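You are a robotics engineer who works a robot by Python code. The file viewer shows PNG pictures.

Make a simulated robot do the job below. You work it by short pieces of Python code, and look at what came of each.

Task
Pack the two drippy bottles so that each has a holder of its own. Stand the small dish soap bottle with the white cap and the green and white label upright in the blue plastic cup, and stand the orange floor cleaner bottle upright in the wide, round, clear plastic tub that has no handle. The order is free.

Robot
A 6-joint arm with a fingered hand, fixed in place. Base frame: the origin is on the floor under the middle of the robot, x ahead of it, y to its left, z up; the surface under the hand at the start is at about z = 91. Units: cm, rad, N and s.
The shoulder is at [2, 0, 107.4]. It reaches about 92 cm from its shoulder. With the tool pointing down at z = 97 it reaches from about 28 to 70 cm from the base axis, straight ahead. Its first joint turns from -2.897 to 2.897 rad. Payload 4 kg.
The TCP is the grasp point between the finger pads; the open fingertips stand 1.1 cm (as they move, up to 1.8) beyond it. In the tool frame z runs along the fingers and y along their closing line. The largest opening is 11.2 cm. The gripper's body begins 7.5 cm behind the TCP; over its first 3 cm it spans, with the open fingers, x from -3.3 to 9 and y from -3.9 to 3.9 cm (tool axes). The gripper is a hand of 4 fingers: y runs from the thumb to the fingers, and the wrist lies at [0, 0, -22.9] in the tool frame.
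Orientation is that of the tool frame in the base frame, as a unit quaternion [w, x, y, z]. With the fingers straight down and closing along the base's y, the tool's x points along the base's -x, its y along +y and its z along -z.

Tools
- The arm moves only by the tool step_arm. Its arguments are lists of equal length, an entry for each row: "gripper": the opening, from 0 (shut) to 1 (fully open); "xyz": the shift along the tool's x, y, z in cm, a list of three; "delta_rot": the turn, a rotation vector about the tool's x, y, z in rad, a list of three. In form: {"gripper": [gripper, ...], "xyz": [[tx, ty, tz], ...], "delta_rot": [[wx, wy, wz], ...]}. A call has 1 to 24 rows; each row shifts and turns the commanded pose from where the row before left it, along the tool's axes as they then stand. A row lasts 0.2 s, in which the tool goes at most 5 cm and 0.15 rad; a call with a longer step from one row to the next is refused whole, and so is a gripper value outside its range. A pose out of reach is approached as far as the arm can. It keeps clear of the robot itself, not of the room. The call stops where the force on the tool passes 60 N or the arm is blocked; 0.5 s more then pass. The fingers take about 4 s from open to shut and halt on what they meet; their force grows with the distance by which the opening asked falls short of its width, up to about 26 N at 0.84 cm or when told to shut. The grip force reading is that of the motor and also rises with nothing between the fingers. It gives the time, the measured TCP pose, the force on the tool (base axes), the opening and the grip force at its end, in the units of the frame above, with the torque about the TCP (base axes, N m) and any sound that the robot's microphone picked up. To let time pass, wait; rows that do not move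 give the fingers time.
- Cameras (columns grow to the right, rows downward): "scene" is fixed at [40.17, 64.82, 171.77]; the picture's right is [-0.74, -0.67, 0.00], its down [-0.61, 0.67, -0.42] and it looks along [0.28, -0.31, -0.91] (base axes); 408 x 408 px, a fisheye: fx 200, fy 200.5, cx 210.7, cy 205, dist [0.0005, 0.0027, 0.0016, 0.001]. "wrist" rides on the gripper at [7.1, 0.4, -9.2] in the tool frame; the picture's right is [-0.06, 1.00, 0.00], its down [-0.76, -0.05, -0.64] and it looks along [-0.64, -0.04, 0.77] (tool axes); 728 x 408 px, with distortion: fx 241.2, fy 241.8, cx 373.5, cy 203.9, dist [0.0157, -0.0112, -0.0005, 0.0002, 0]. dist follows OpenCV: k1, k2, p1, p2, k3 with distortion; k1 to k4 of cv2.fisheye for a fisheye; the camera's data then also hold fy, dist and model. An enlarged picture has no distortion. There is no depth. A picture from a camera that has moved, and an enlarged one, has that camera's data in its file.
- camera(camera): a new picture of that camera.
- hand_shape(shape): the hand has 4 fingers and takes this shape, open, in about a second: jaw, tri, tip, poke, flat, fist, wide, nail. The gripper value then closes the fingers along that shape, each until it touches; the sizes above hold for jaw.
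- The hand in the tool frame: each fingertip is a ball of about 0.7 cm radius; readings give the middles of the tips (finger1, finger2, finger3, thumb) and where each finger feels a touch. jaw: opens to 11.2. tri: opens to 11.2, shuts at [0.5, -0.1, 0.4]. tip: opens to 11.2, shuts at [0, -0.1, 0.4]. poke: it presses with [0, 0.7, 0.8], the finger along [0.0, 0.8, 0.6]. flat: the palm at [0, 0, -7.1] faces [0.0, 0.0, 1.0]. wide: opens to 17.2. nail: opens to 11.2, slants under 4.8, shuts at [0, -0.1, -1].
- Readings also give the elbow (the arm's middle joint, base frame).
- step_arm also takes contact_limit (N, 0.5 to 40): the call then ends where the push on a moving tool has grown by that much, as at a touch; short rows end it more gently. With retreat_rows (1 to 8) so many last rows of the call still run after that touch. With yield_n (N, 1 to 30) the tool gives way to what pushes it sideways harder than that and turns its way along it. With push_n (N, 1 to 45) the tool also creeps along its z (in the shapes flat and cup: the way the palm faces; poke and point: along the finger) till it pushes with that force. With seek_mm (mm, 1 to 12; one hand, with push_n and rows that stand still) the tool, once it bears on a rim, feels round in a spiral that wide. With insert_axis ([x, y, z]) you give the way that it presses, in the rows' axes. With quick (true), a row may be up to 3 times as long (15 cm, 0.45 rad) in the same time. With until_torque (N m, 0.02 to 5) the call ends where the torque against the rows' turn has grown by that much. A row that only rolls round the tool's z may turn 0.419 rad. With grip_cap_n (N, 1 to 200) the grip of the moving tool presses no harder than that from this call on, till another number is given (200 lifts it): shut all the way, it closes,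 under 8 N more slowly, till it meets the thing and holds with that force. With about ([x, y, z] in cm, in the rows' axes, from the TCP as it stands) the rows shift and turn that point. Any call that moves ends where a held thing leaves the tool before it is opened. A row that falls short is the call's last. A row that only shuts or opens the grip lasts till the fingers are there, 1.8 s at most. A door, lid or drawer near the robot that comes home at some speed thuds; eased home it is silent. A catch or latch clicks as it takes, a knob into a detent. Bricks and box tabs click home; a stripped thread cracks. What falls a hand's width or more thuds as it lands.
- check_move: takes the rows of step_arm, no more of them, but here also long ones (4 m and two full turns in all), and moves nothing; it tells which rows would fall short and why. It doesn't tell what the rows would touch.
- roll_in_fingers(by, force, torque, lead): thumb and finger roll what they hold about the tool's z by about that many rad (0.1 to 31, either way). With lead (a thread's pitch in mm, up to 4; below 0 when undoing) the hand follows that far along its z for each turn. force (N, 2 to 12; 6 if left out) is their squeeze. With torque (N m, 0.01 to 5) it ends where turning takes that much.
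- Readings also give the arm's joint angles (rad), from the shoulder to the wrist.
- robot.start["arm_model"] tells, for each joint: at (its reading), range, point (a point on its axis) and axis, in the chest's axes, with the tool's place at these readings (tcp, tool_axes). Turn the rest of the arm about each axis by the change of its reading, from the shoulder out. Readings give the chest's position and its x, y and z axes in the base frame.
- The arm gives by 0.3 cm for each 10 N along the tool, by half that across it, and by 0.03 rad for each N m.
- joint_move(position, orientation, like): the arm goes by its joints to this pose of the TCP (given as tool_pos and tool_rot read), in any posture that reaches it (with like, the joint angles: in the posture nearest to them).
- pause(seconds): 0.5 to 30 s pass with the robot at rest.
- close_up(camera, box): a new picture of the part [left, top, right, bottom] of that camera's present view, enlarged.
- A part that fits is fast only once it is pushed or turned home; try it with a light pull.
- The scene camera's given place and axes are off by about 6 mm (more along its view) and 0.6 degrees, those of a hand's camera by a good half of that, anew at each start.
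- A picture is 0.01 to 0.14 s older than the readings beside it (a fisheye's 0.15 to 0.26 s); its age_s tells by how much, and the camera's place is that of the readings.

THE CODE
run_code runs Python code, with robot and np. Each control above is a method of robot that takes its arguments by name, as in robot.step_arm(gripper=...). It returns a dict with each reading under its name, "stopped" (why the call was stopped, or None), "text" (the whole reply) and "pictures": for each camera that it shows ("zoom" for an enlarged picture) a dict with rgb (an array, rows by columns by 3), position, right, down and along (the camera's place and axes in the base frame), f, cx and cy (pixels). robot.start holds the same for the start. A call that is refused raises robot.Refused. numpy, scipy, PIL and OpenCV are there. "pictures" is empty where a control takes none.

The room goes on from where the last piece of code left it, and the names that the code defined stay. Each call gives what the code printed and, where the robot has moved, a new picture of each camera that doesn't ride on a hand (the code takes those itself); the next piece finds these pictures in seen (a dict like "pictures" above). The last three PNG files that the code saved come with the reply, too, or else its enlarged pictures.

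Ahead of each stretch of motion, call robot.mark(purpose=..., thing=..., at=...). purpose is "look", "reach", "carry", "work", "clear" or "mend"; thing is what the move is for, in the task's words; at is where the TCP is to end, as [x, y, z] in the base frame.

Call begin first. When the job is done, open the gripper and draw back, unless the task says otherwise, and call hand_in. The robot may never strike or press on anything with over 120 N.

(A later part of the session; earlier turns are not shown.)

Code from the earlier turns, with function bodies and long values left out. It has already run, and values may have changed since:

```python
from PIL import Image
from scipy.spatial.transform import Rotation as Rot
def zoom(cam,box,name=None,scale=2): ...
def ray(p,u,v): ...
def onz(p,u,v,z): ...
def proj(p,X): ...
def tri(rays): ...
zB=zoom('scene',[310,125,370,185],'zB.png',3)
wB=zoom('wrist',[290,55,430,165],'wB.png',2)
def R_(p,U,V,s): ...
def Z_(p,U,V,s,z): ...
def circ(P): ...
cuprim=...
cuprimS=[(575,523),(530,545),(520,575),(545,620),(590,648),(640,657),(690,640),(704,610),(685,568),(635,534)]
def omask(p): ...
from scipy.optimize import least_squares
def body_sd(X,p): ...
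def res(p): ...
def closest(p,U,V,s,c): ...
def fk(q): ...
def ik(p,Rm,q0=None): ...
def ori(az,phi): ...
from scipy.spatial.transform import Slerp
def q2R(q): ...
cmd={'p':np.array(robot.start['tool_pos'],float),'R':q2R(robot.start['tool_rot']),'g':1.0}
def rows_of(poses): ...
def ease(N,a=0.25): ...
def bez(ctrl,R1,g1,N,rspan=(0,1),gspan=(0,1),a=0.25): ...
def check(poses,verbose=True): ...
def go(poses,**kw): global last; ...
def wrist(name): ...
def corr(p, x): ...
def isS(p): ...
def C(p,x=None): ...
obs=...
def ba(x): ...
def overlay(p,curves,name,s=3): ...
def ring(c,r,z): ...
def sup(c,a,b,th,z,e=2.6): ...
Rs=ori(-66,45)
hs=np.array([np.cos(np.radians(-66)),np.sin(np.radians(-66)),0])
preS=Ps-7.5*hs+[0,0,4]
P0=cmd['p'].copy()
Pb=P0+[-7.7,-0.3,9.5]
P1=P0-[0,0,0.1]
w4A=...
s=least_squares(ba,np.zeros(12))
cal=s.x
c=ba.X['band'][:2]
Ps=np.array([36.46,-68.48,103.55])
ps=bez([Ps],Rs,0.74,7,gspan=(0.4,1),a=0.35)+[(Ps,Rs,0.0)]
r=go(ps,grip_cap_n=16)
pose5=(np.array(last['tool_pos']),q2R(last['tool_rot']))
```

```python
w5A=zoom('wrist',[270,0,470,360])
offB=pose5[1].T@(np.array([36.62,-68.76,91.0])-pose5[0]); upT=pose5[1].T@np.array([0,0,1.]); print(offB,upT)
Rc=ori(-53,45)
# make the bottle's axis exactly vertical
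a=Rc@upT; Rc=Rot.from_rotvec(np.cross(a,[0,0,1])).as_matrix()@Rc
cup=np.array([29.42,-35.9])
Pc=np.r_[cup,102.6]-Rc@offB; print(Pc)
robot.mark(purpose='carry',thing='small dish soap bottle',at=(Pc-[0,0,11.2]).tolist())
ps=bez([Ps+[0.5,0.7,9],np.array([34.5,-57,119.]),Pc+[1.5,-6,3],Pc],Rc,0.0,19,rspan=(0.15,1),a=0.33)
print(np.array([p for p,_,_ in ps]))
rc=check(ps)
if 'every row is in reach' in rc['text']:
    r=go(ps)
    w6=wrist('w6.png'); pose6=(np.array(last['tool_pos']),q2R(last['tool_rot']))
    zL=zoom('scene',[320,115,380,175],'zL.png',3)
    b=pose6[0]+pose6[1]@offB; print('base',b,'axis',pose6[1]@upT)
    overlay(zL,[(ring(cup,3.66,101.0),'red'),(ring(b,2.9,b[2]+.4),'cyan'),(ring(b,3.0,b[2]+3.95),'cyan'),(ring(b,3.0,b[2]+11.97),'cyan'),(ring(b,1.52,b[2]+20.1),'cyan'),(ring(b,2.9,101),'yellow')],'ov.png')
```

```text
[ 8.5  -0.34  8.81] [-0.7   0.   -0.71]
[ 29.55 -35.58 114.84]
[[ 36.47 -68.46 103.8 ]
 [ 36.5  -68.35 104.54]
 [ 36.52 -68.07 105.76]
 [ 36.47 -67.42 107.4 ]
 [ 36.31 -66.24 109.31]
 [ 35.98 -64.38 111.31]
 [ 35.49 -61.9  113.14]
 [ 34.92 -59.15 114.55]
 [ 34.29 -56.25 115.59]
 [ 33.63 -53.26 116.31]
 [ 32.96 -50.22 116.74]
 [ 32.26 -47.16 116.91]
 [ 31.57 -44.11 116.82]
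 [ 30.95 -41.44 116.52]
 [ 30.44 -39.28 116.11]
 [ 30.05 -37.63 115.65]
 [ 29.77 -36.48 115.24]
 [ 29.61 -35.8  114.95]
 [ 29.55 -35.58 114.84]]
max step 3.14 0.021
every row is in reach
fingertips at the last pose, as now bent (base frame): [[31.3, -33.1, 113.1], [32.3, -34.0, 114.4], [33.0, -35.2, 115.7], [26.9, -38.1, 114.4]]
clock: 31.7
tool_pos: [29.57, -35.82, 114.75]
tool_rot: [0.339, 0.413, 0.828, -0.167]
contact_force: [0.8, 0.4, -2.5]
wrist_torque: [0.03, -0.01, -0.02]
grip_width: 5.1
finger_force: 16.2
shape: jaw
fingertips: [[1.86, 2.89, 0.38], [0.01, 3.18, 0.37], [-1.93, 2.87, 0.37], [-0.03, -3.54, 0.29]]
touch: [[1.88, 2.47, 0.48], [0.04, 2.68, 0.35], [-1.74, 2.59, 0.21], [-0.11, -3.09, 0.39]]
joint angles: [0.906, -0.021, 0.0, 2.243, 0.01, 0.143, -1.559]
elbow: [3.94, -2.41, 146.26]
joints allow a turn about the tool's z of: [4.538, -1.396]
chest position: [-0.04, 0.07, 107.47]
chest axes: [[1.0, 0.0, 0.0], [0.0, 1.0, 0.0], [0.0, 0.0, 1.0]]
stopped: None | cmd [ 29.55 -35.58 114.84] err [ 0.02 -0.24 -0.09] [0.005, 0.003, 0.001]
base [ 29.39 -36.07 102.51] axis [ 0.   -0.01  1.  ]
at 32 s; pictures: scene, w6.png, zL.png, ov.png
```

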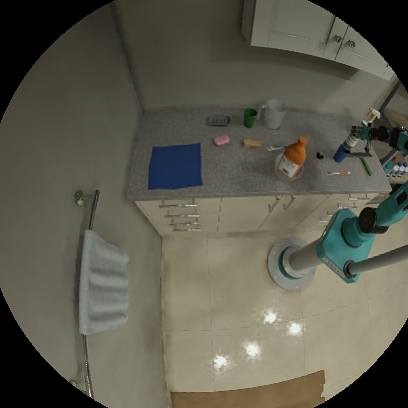

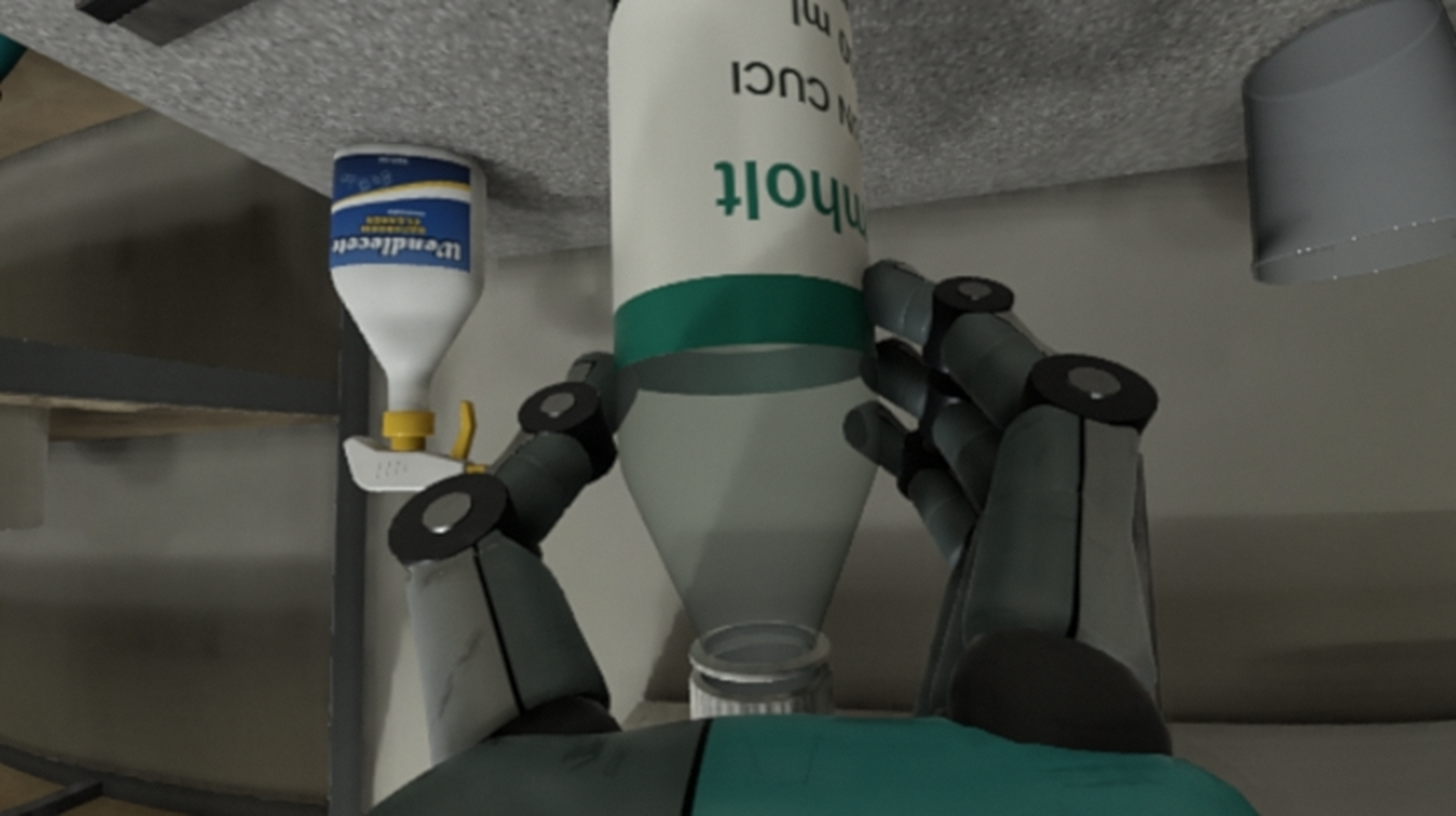

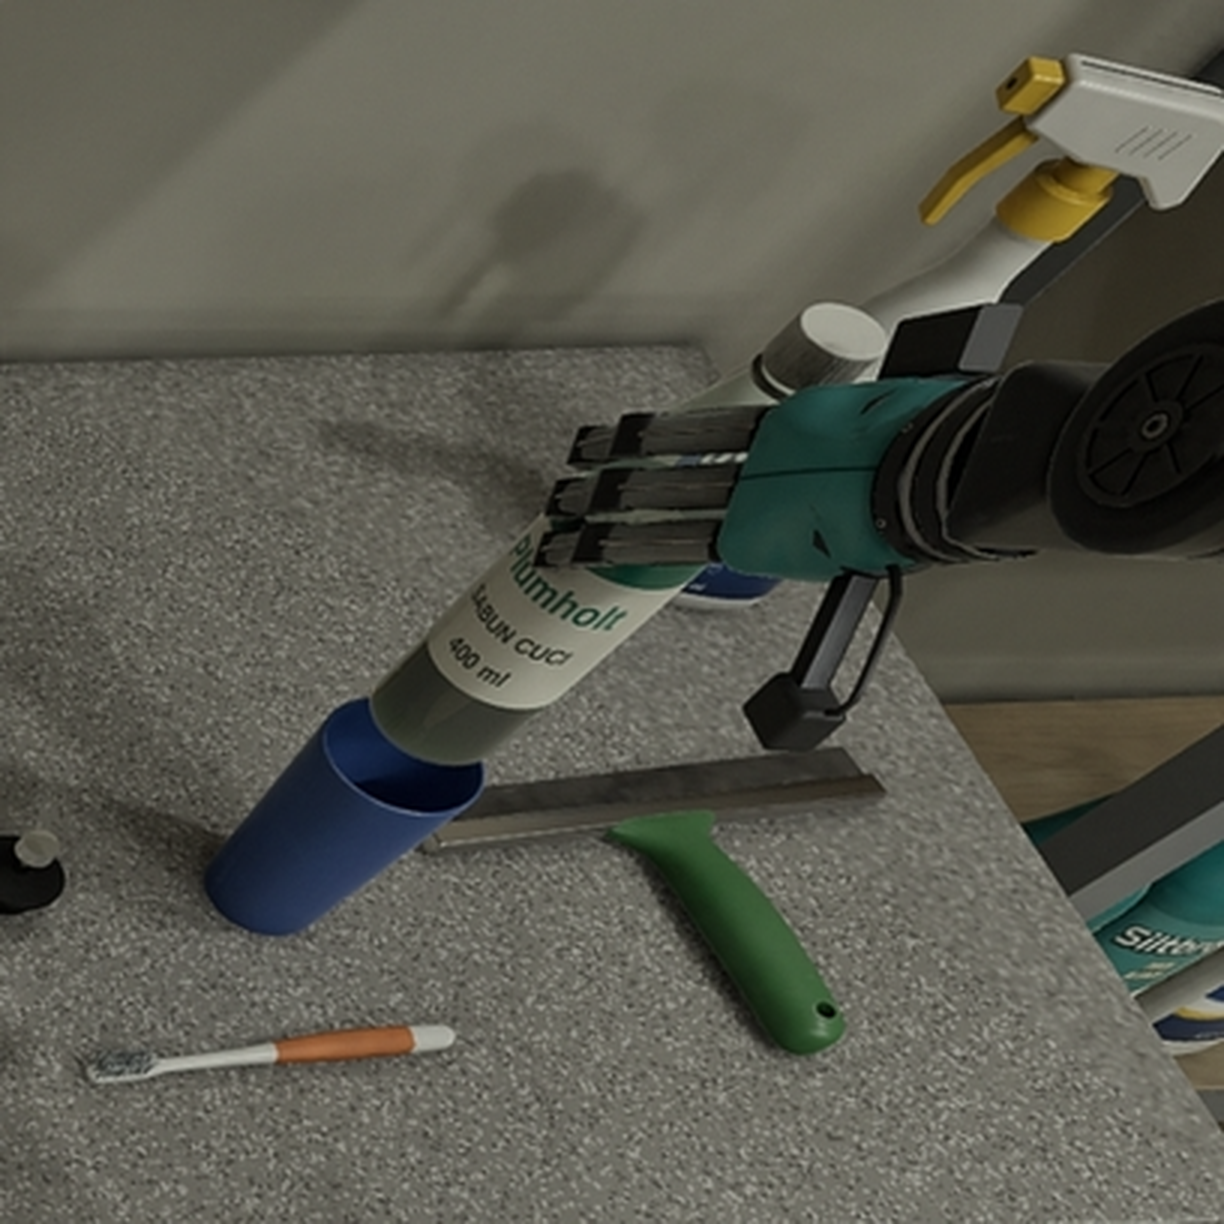

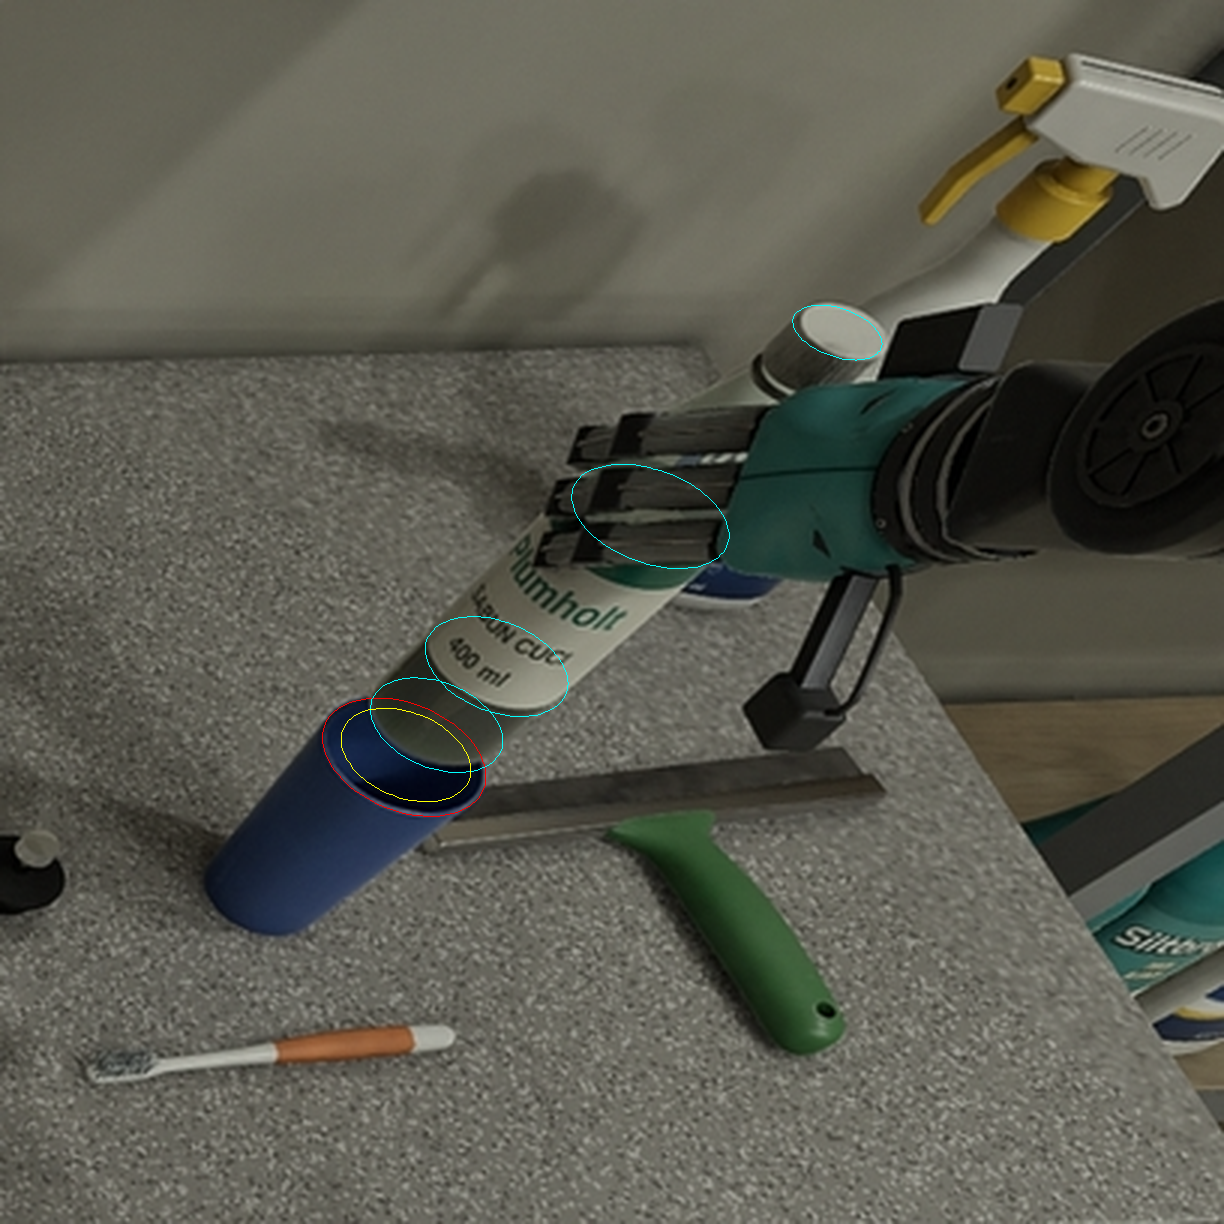

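```python
w6A=zoom('wrist',[270,0,470,360],'w6A.png',2)
Image.fromarray(w5A['rgb']).resize((1456,818),Image.LANCZOS).save('w5A.png')
zM=zoom('scene',[330,130,365,165],'zM.png',3)
```

```text
at 32 s; pictures: w6A.png, w5A.png, zM.png
```

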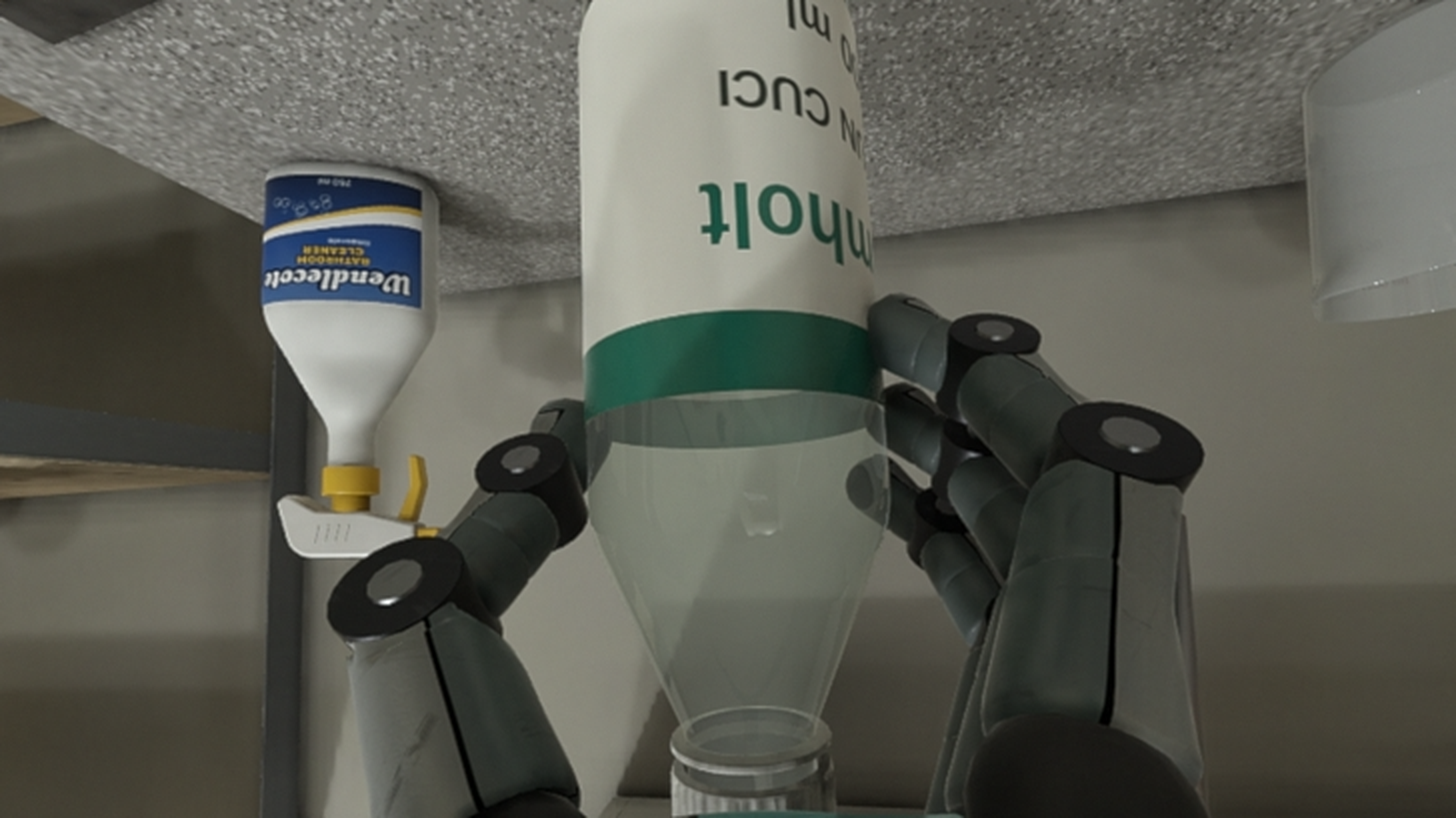

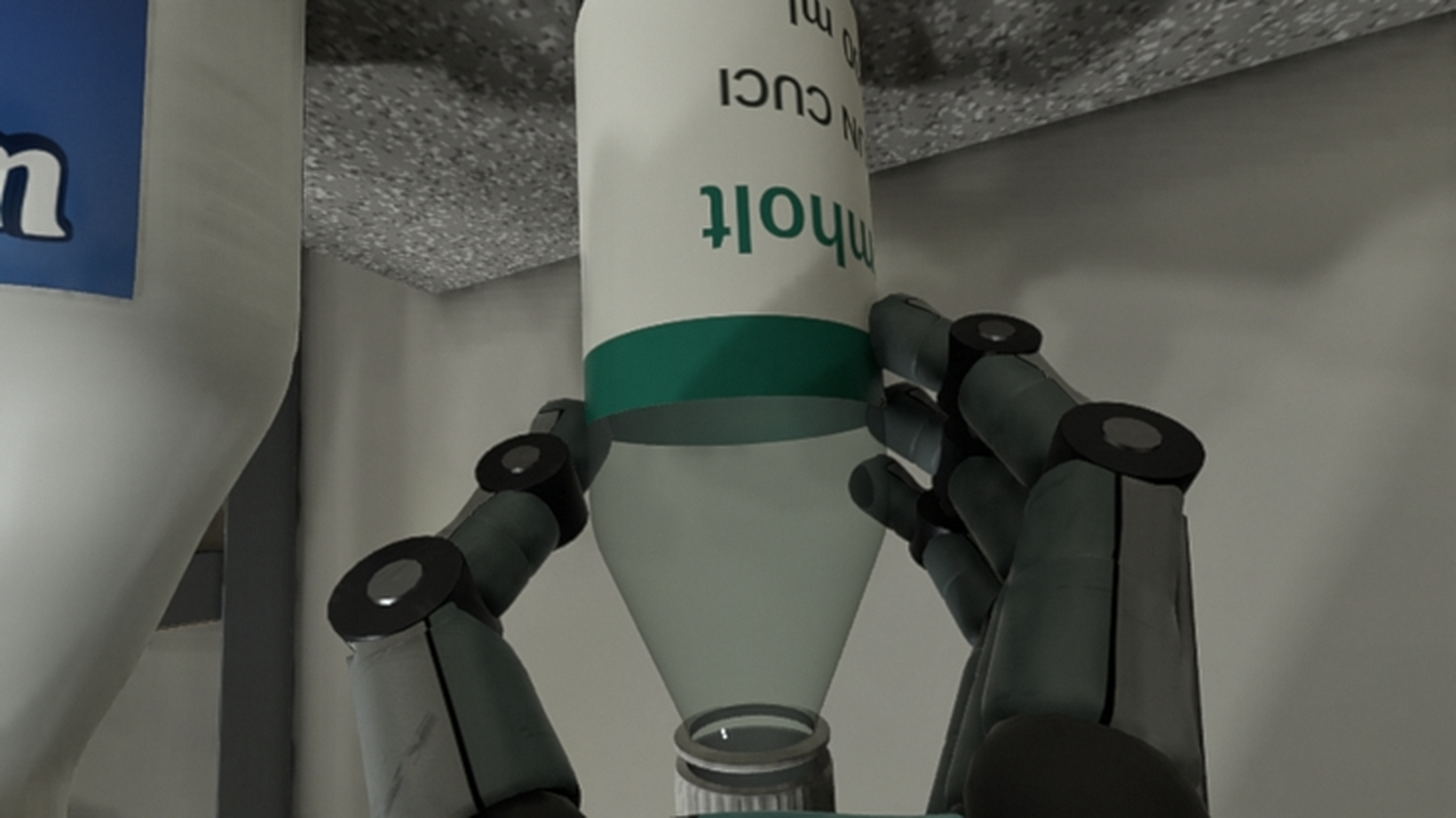

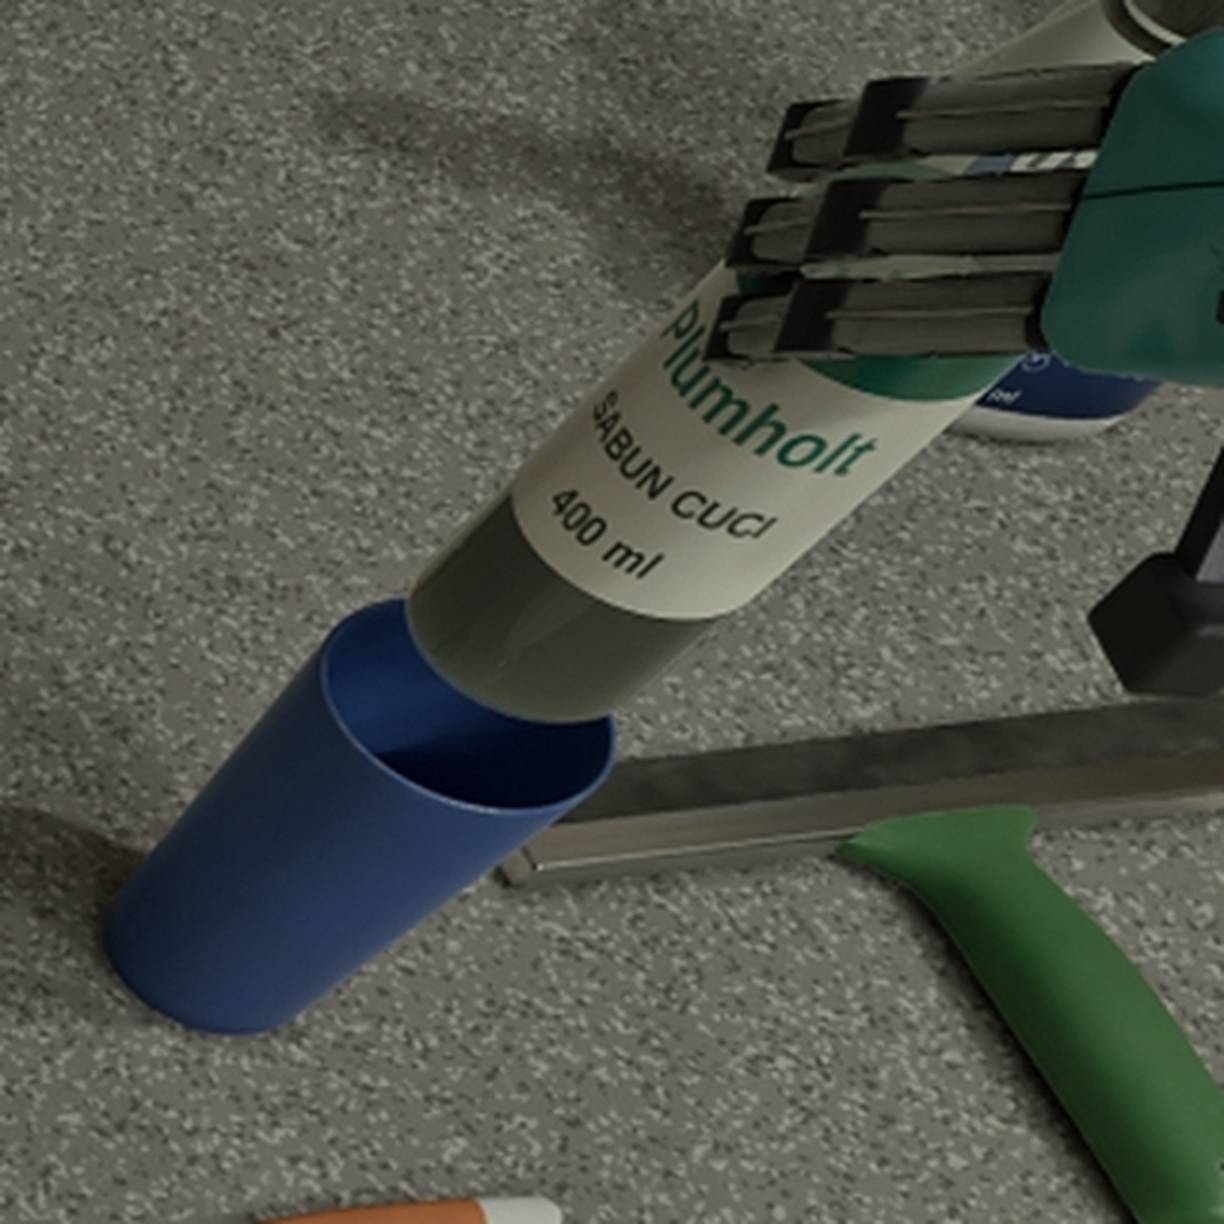

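```python
def axisfit(p,sil,rings,x0,extra=[]):
    # x: base xyz, tilt x,y
    def f(x):
        b=x[:3]; a=np.array([x[3],x[4],1.]); a/=np.linalg.norm(a); r=[]
        for u,v in sil:
            o,d=R_(C(p),u,v,2); m=np.cross(a,d); m/=np.linalg.norm(m); r.append(abs((o-b)@m)-3.0)
        for (pp,s_,h,rad,pts,wt) in rings:
            for u,v in pts:
                o,d=R_(C(pp),u,v,s_); e1=np.cross(a,[1,0,0]); e1/=np.linalg.norm(e1); e2=np.cross(a,e1)
                tt=np.linspace(0,2*np.pi,3000); X=b+h*a+rad*(np.outer(np.cos(tt),e1)+np.outer(np.sin(tt),e2))
                r.append(wt*np.linalg.norm(np.cross(X-o,d),axis=1).min())
        return np.array(r)
    s=least_squares(f,x0,diff_step=None); return s.x,s.fun
x5,f5=axisfit(w5A,[(575,60),(579,210),(583,350),(858,50),(868,170),(876,280)],[(w5A,2,11.97,3.0,[(735,397),(735,444),(650,406),(830,397),(650,444),(830,434)],1)],[36.6,-68.76,91,0,0])
x6,f6=axisfit(w6A,[(579,60),(581,210),(583,350),(854,50),(866,170),(876,280)],[(w6A,2,11.97,3.0,[(735,391),(735,447),(650,401),(830,392),(650,446),(830,436)],1)],[29.6,-36.3,102.5,-.02,.02])
print(np.round(x5,3).tolist(),f5); print(np.round(x6,3).tolist(),f6)
lab=[(512,497),(520,530),(550,568),(600,600),(650,616),(700,619),(735,610)]
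for z in (106.3,106.45,106.6): print('label ring scene',z,circ([Z_(C(zM),u,v,3,z) for u,v in lab])[:2])
lab0=[(596,210),(601,230),(620,252),(650,266),(680,270),(705,266)]
for z in (94.8,94.95,95.1): print('label ring scene at start',z,circ([Z_(C(zB),u,v,3,z) for u,v in lab0])[:2])
rimM=[(400,600),(360,610),(330,635),(320,665),(330,705),(365,750),(420,790),(480,810),(540,811),(590,792),(615,750),(612,718)]
for z in (100.9,101,101.1): print('cup rim',z,circ([Z_(C(zM),u,v,3,z) for u,v in rimM])[:2])
botM=[(105,930),(110,960),(135,993),(175,1020),(225,1033),(270,1029)]
for z in (91,91.2): print('cup bottom',z,circ([Z_(C(zM),u,v,3,z) for u,v in botM])[:2])
```

```text
[36.44, -68.708, 90.973, -0.001, -0.002] [-0.01  0.    0.   -0.01  0.01 -0.    0.    0.    0.01  0.    0.01  0.  ]
[29.6, -36.299, 102.544, -0.011, 0.017] [-0.02  0.    0.02 -0.03  0.01  0.02  0.    0.    0.01  0.    0.01  0.  ]
label ring scene 106.3 (array([ 29.48, -36.77]), np.float64(2.99))
label ring scene 106.45 (array([ 29.51, -36.53]), np.float64(2.98))
label ring scene 106.6 (array([ 29.53, -36.3 ]), np.float64(2.97))
label ring scene at start 94.8 (array([ 36.72, -69.03]), np.float64(2.96))
label ring scene at start 94.95 (array([ 36.73, -68.77]), np.float64(2.95))
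label ring scene at start 95.1 (array([ 36.73, -68.51]), np.float64(2.95))
cup rim 100.9 (array([ 29.45, -36.11]), np.float64(3.62))
cup rim 101 (array([ 29.46, -35.97]), np.float64(3.62))
cup rim 101.1 (array([ 29.48, -35.83]), np.float64(3.61))
cup bottom 91 (array([ 29.52, -36.08]), np.float64(2.77))
cup bottom 91.2 (array([ 29.55, -35.83]), np.float64(2.76))
at 32 s; pictures: none, as the robot has not moved
```

```python
a=np.array([-0.013,0.02,1.]); a/=np.linalg.norm(a)
upT=pose6[1].T@a; offB=pose6[1].T@(np.array([29.6,-36.45,102.52])-pose6[0])
Rc2=Rot.from_rotvec(np.cross(a,[0,0,1])).as_matrix()@cmd['R']
Rtrue=Rot.from_rotvec(np.cross(a,[0,0,1])).as_matrix()@pose6[1]
cup=np.array([29.47,-35.95])
def Pz(z): return np.r_[cup,z]-Rtrue@offB+[0,0.15,0.08]
print(Pz(101.3),cmd['p'])
robot.mark(purpose='carry',thing='small dish soap bottle',at=Pz(91.4).tolist())
sl=Slerp([0,1],Rot.from_matrix([cmd['R'],Rc2]))
ps=[(cmd['p']+(Pz(101.5)-cmd['p'])*f,sl(f).as_matrix(),0.0) for f in (0.3,0.65,1)]
ps+=[(Pz(z),Rc2,0.0) for z in np.arange(101,95.9,-0.5)]
ps+=[(Pz(z),Rc2,0.0) for z in np.arange(95.7,92.9,-0.3)]
print(len(ps))
r=go(ps,contact_limit=3)
pose7=(np.array(last['tool_pos']),q2R(last['tool_rot'])); print('base',pose7[0]+pose7[1]@offB,'axis',np.round(pose7[1]@upT,3).tolist())
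w7=wrist('w7.png'); zN=zoom('scene',[325,125,370,170],'zN.png',3)
```

```text
[ 29.6  -35.41 113.62] [ 29.55 -35.58 114.84]
24
clock: 35.2
tool_pos: [29.67, -35.56, 108.62]
tool_rot: [0.333, 0.415, 0.831, -0.163]
contact_force: [-0.3, 0.4, -3.3]
wrist_torque: [0.0, -0.03, -0.03]
grip_width: 5.08
finger_force: 15.6
shape: jaw
fingertips: [[1.86, 2.89, 0.38], [0.01, 3.18, 0.37], [-1.93, 2.87, 0.37], [-0.03, -3.54, 0.29]]
touch: [[1.83, 2.47, 0.47], [-0.01, 2.67, 0.42], [-1.71, 2.63, 0.23], [-0.13, -3.09, 0.27]]
joint angles: [0.902, 0.084, 0.0, 2.354, 0.009, -0.058, -1.552]
elbow: [6.49, -5.55, 145.79]
joints allow a turn about the tool's z of: [4.538, -1.396]
chest position: [-0.04, 0.06, 107.47]
chest axes: [[1.0, 0.0, 0.0], [0.0, 1.0, 0.0], [0.0, 0.0, 1.0]]
stopped in row 15: the force on the tool changed by as much as was asked; the commanded pose now lies on the row's line, as far along as the tool got
stopped: stopped in row 15: the force on the tool changed by as much as was asked; the commanded pose now lies on the row's line, as far along as the tool got | cmd [ 29.67 -35.56 108.62] err [0. 0. 0.] [0.0, 0.0, 0.0]
base [ 29.6  -36.02  96.38] axis [-0.005, 0.006, 1.0]
at 35 s; pictures: scene, w7.png, zN.png
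```

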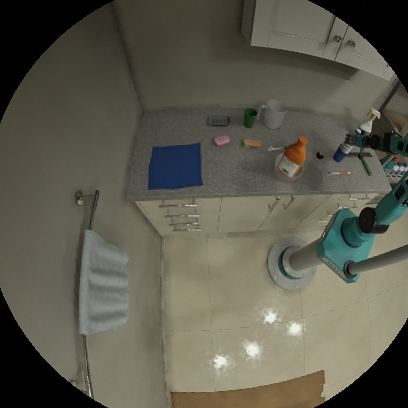

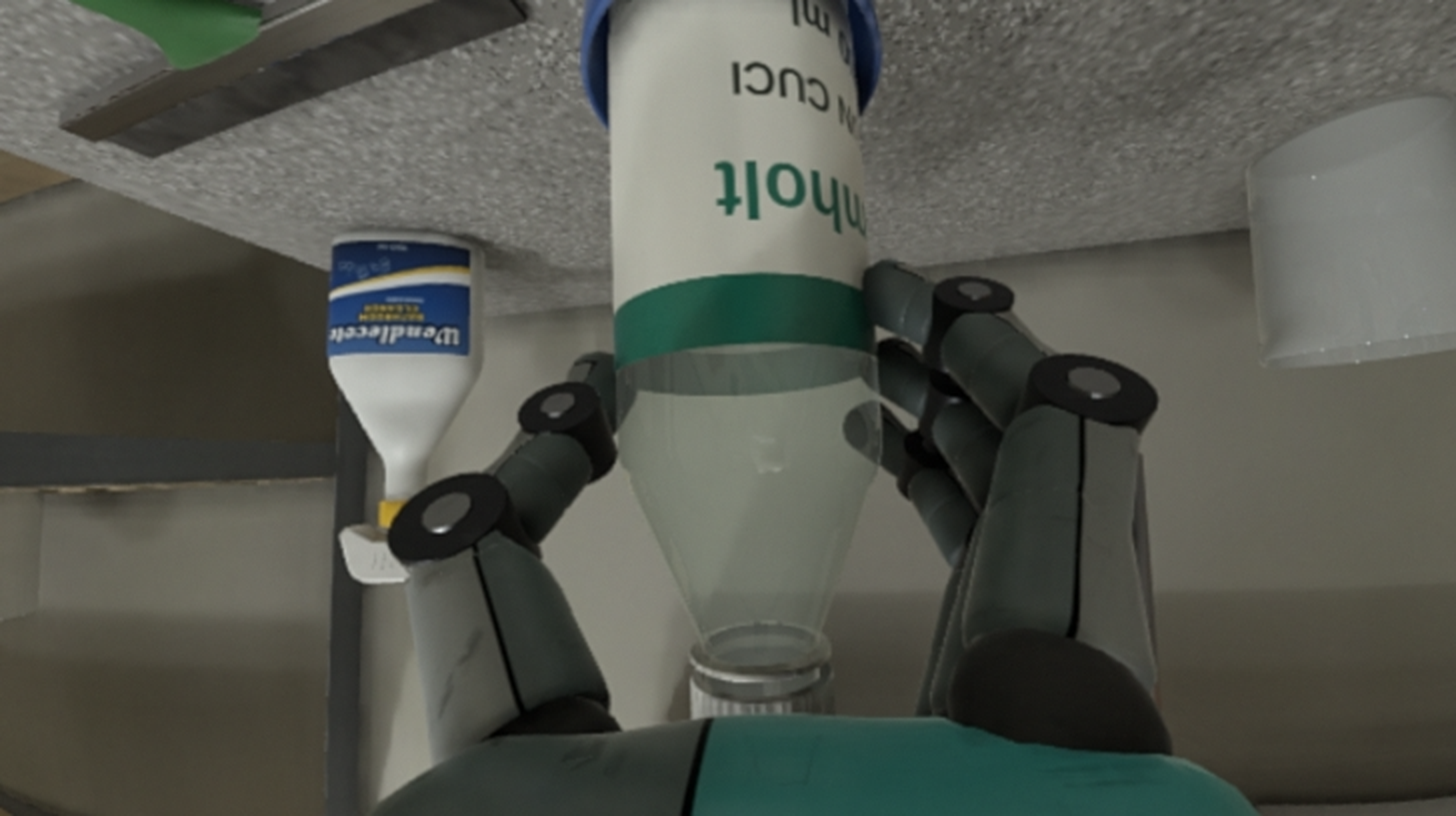

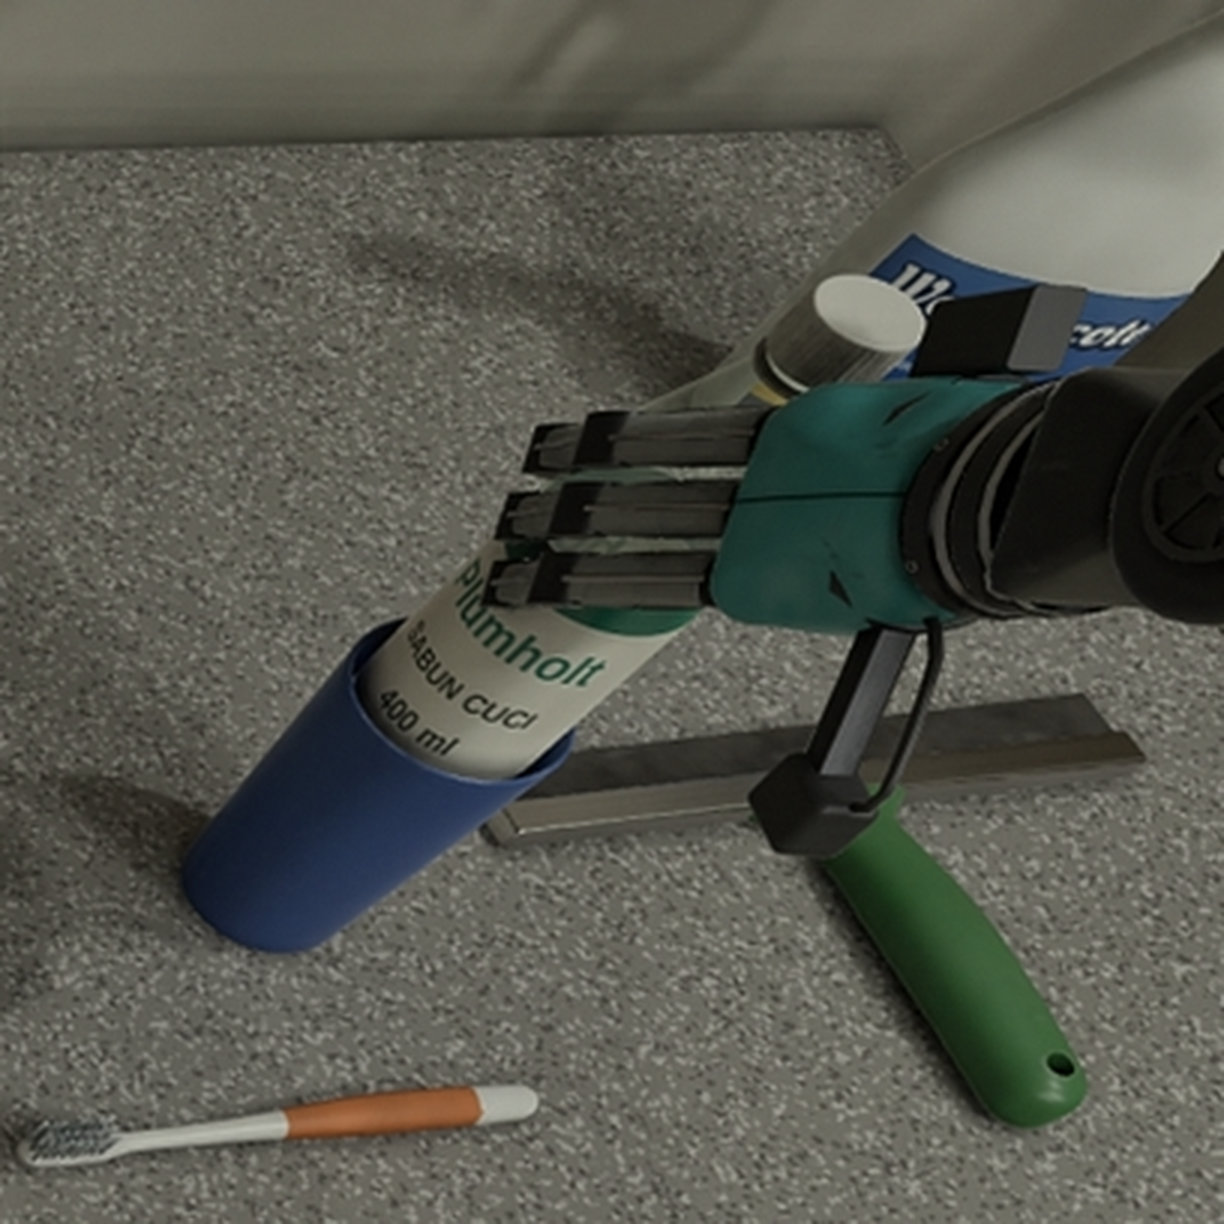

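```python
w7A=zoom('wrist',[280,0,455,100],'w7A.png',2)
b=pose7[0]+pose7[1]@offB
overlay(w7A,[(ring(cup,3.64,101.0),'red'),(ring(b,3.0,101),'cyan')],'ov.png',2)
overlay(zN,[(ring(cup,3.64,101.0),'red'),(ring((29.52,-36.08),2.77,91),'red')],'ov2.png',2)
```

```text
at 35 s; pictures: w7A.png, ov.png, ov2.png
```

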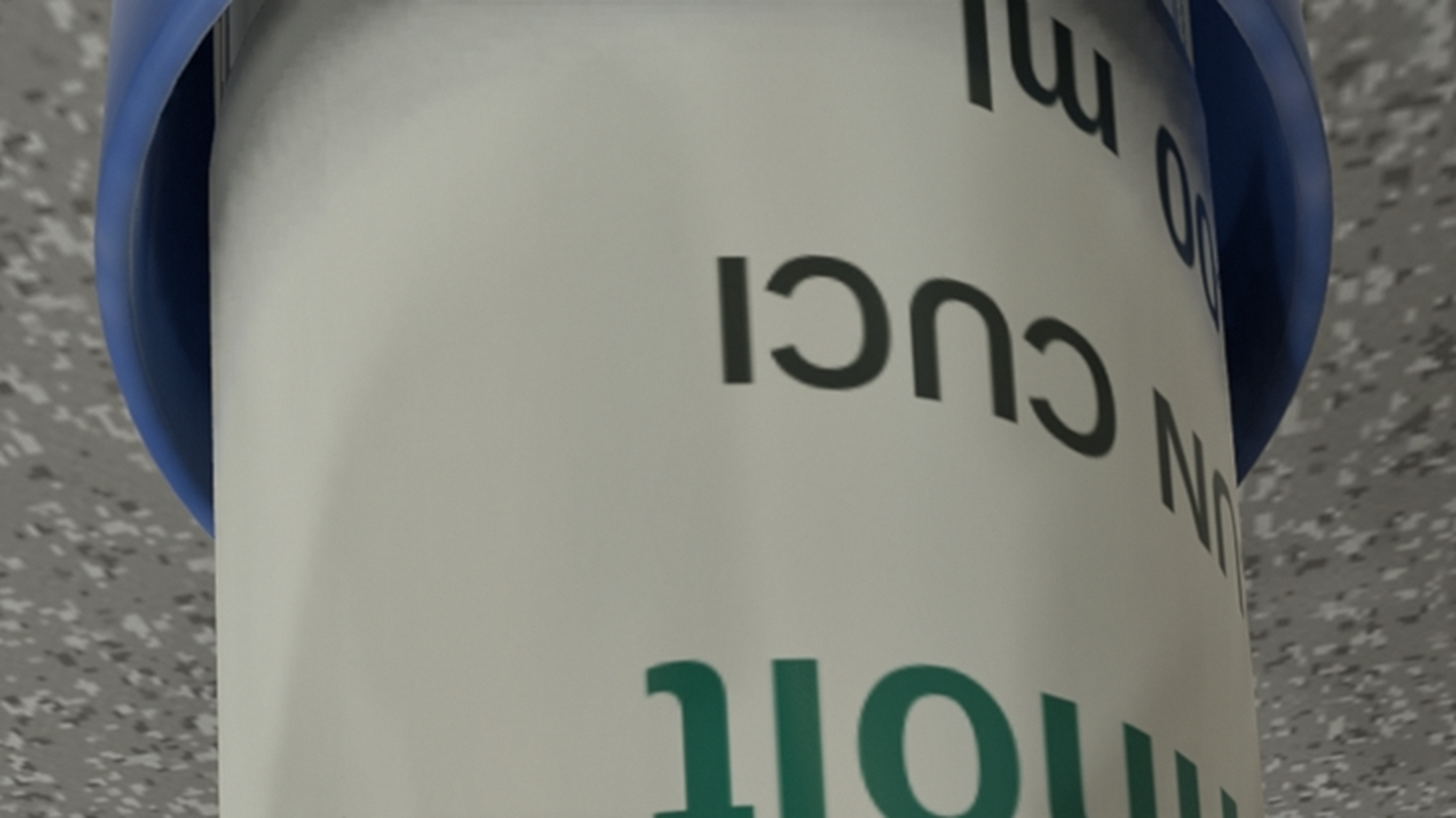

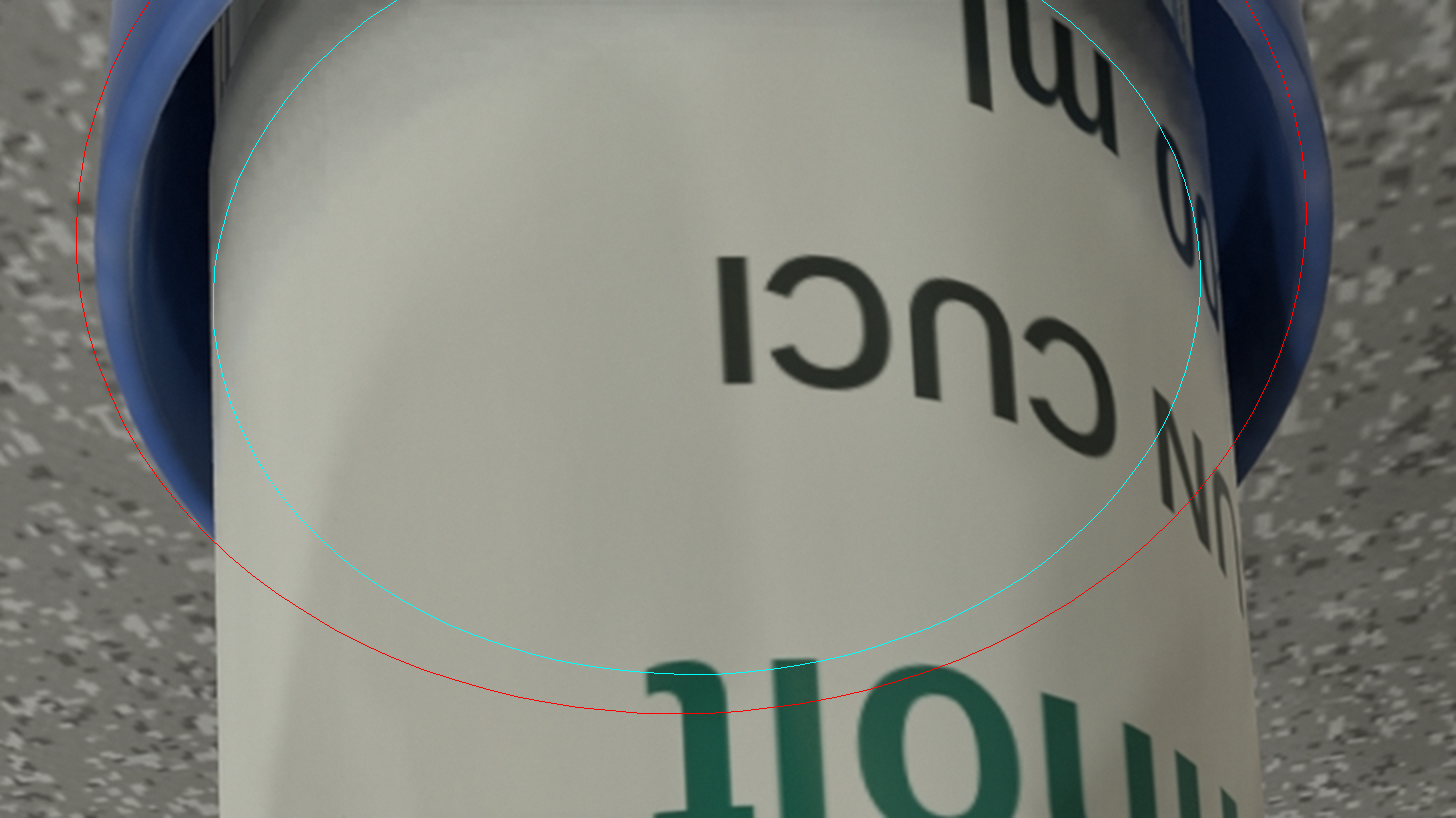

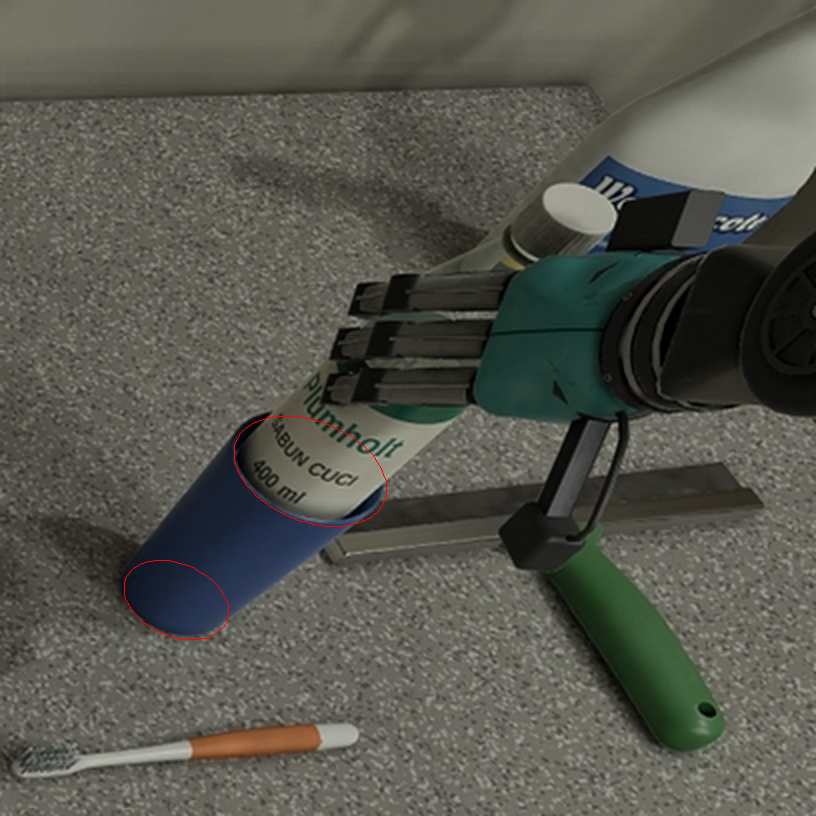

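```python
robot.mark(purpose='carry',thing='small dish soap bottle',at=Pz(92).tolist())
P0=cmd['p'].copy(); R0=cmd['R'].copy()
ps=[(P0+[-0.05*min(1,(i+1)/3),0.04*min(1,(i+1)/3),-0.22*(i+1)],R0,0.0) for i in range(24)]
r=go(ps,contact_limit=6)
pose8=(np.array(last['tool_pos']),q2R(last['tool_rot'])); print('base',pose8[0]+pose8[1]@offB,'axis',np.round(pose8[1]@upT,3).tolist())
w8=wrist('w8.png'); zO=zoom('scene',[325,125,370,170])
overlay(zO,[(ring(cup,3.64,101.0),'red'),(ring((29.52,-36.08),2.77,91),'red')],'ov2.png',3)
```

```text
clock: 36.4
tool_pos: [29.63, -35.66, 108.6]
tool_rot: [0.331, 0.414, 0.832, -0.161]
contact_force: [0.1, 0.4, 0.2]
wrist_torque: [-0.02, 0.01, 0.02]
grip_width: 5.08
finger_force: 15.6
shape: jaw
fingertips: [[1.86, 2.89, 0.38], [0.01, 3.18, 0.37], [-1.93, 2.87, 0.37], [-0.03, -3.54, 0.29]]
touch: [[1.84, 2.52, 0.49], [0.02, 2.63, 0.45], [-1.77, 2.61, 0.19], [-0.08, -3.13, 0.25]]
joint angles: [0.902, 0.084, 0.0, 2.354, 0.009, -0.051, -1.552]
elbow: [6.49, -5.55, 145.79]
joints allow a turn about the tool's z of: [4.538, -1.396]
chest position: [-0.04, 0.07, 107.47]
chest axes: [[1.0, 0.0, 0.0], [0.0, 1.0, 0.0], [0.0, 0.0, 1.0]]
stopped in row 3: the force on the tool changed by as much as was asked; the commanded pose now lies on the row's line, as far along as the tool got
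stopped: stopped in row 3: the force on the tool changed by as much as was asked; the commanded pose now lies on the row's line, as far along as the tool got | cmd [ 29.63 -35.66 108.6 ] err [0. 0. 0.] [0.0, 0.0, 0.0]
base [ 29.53 -36.06  96.36] axis [-0.002, 0.001, 1.0]
at 36 s; pictures: scene, w8.png, ov2.png
```

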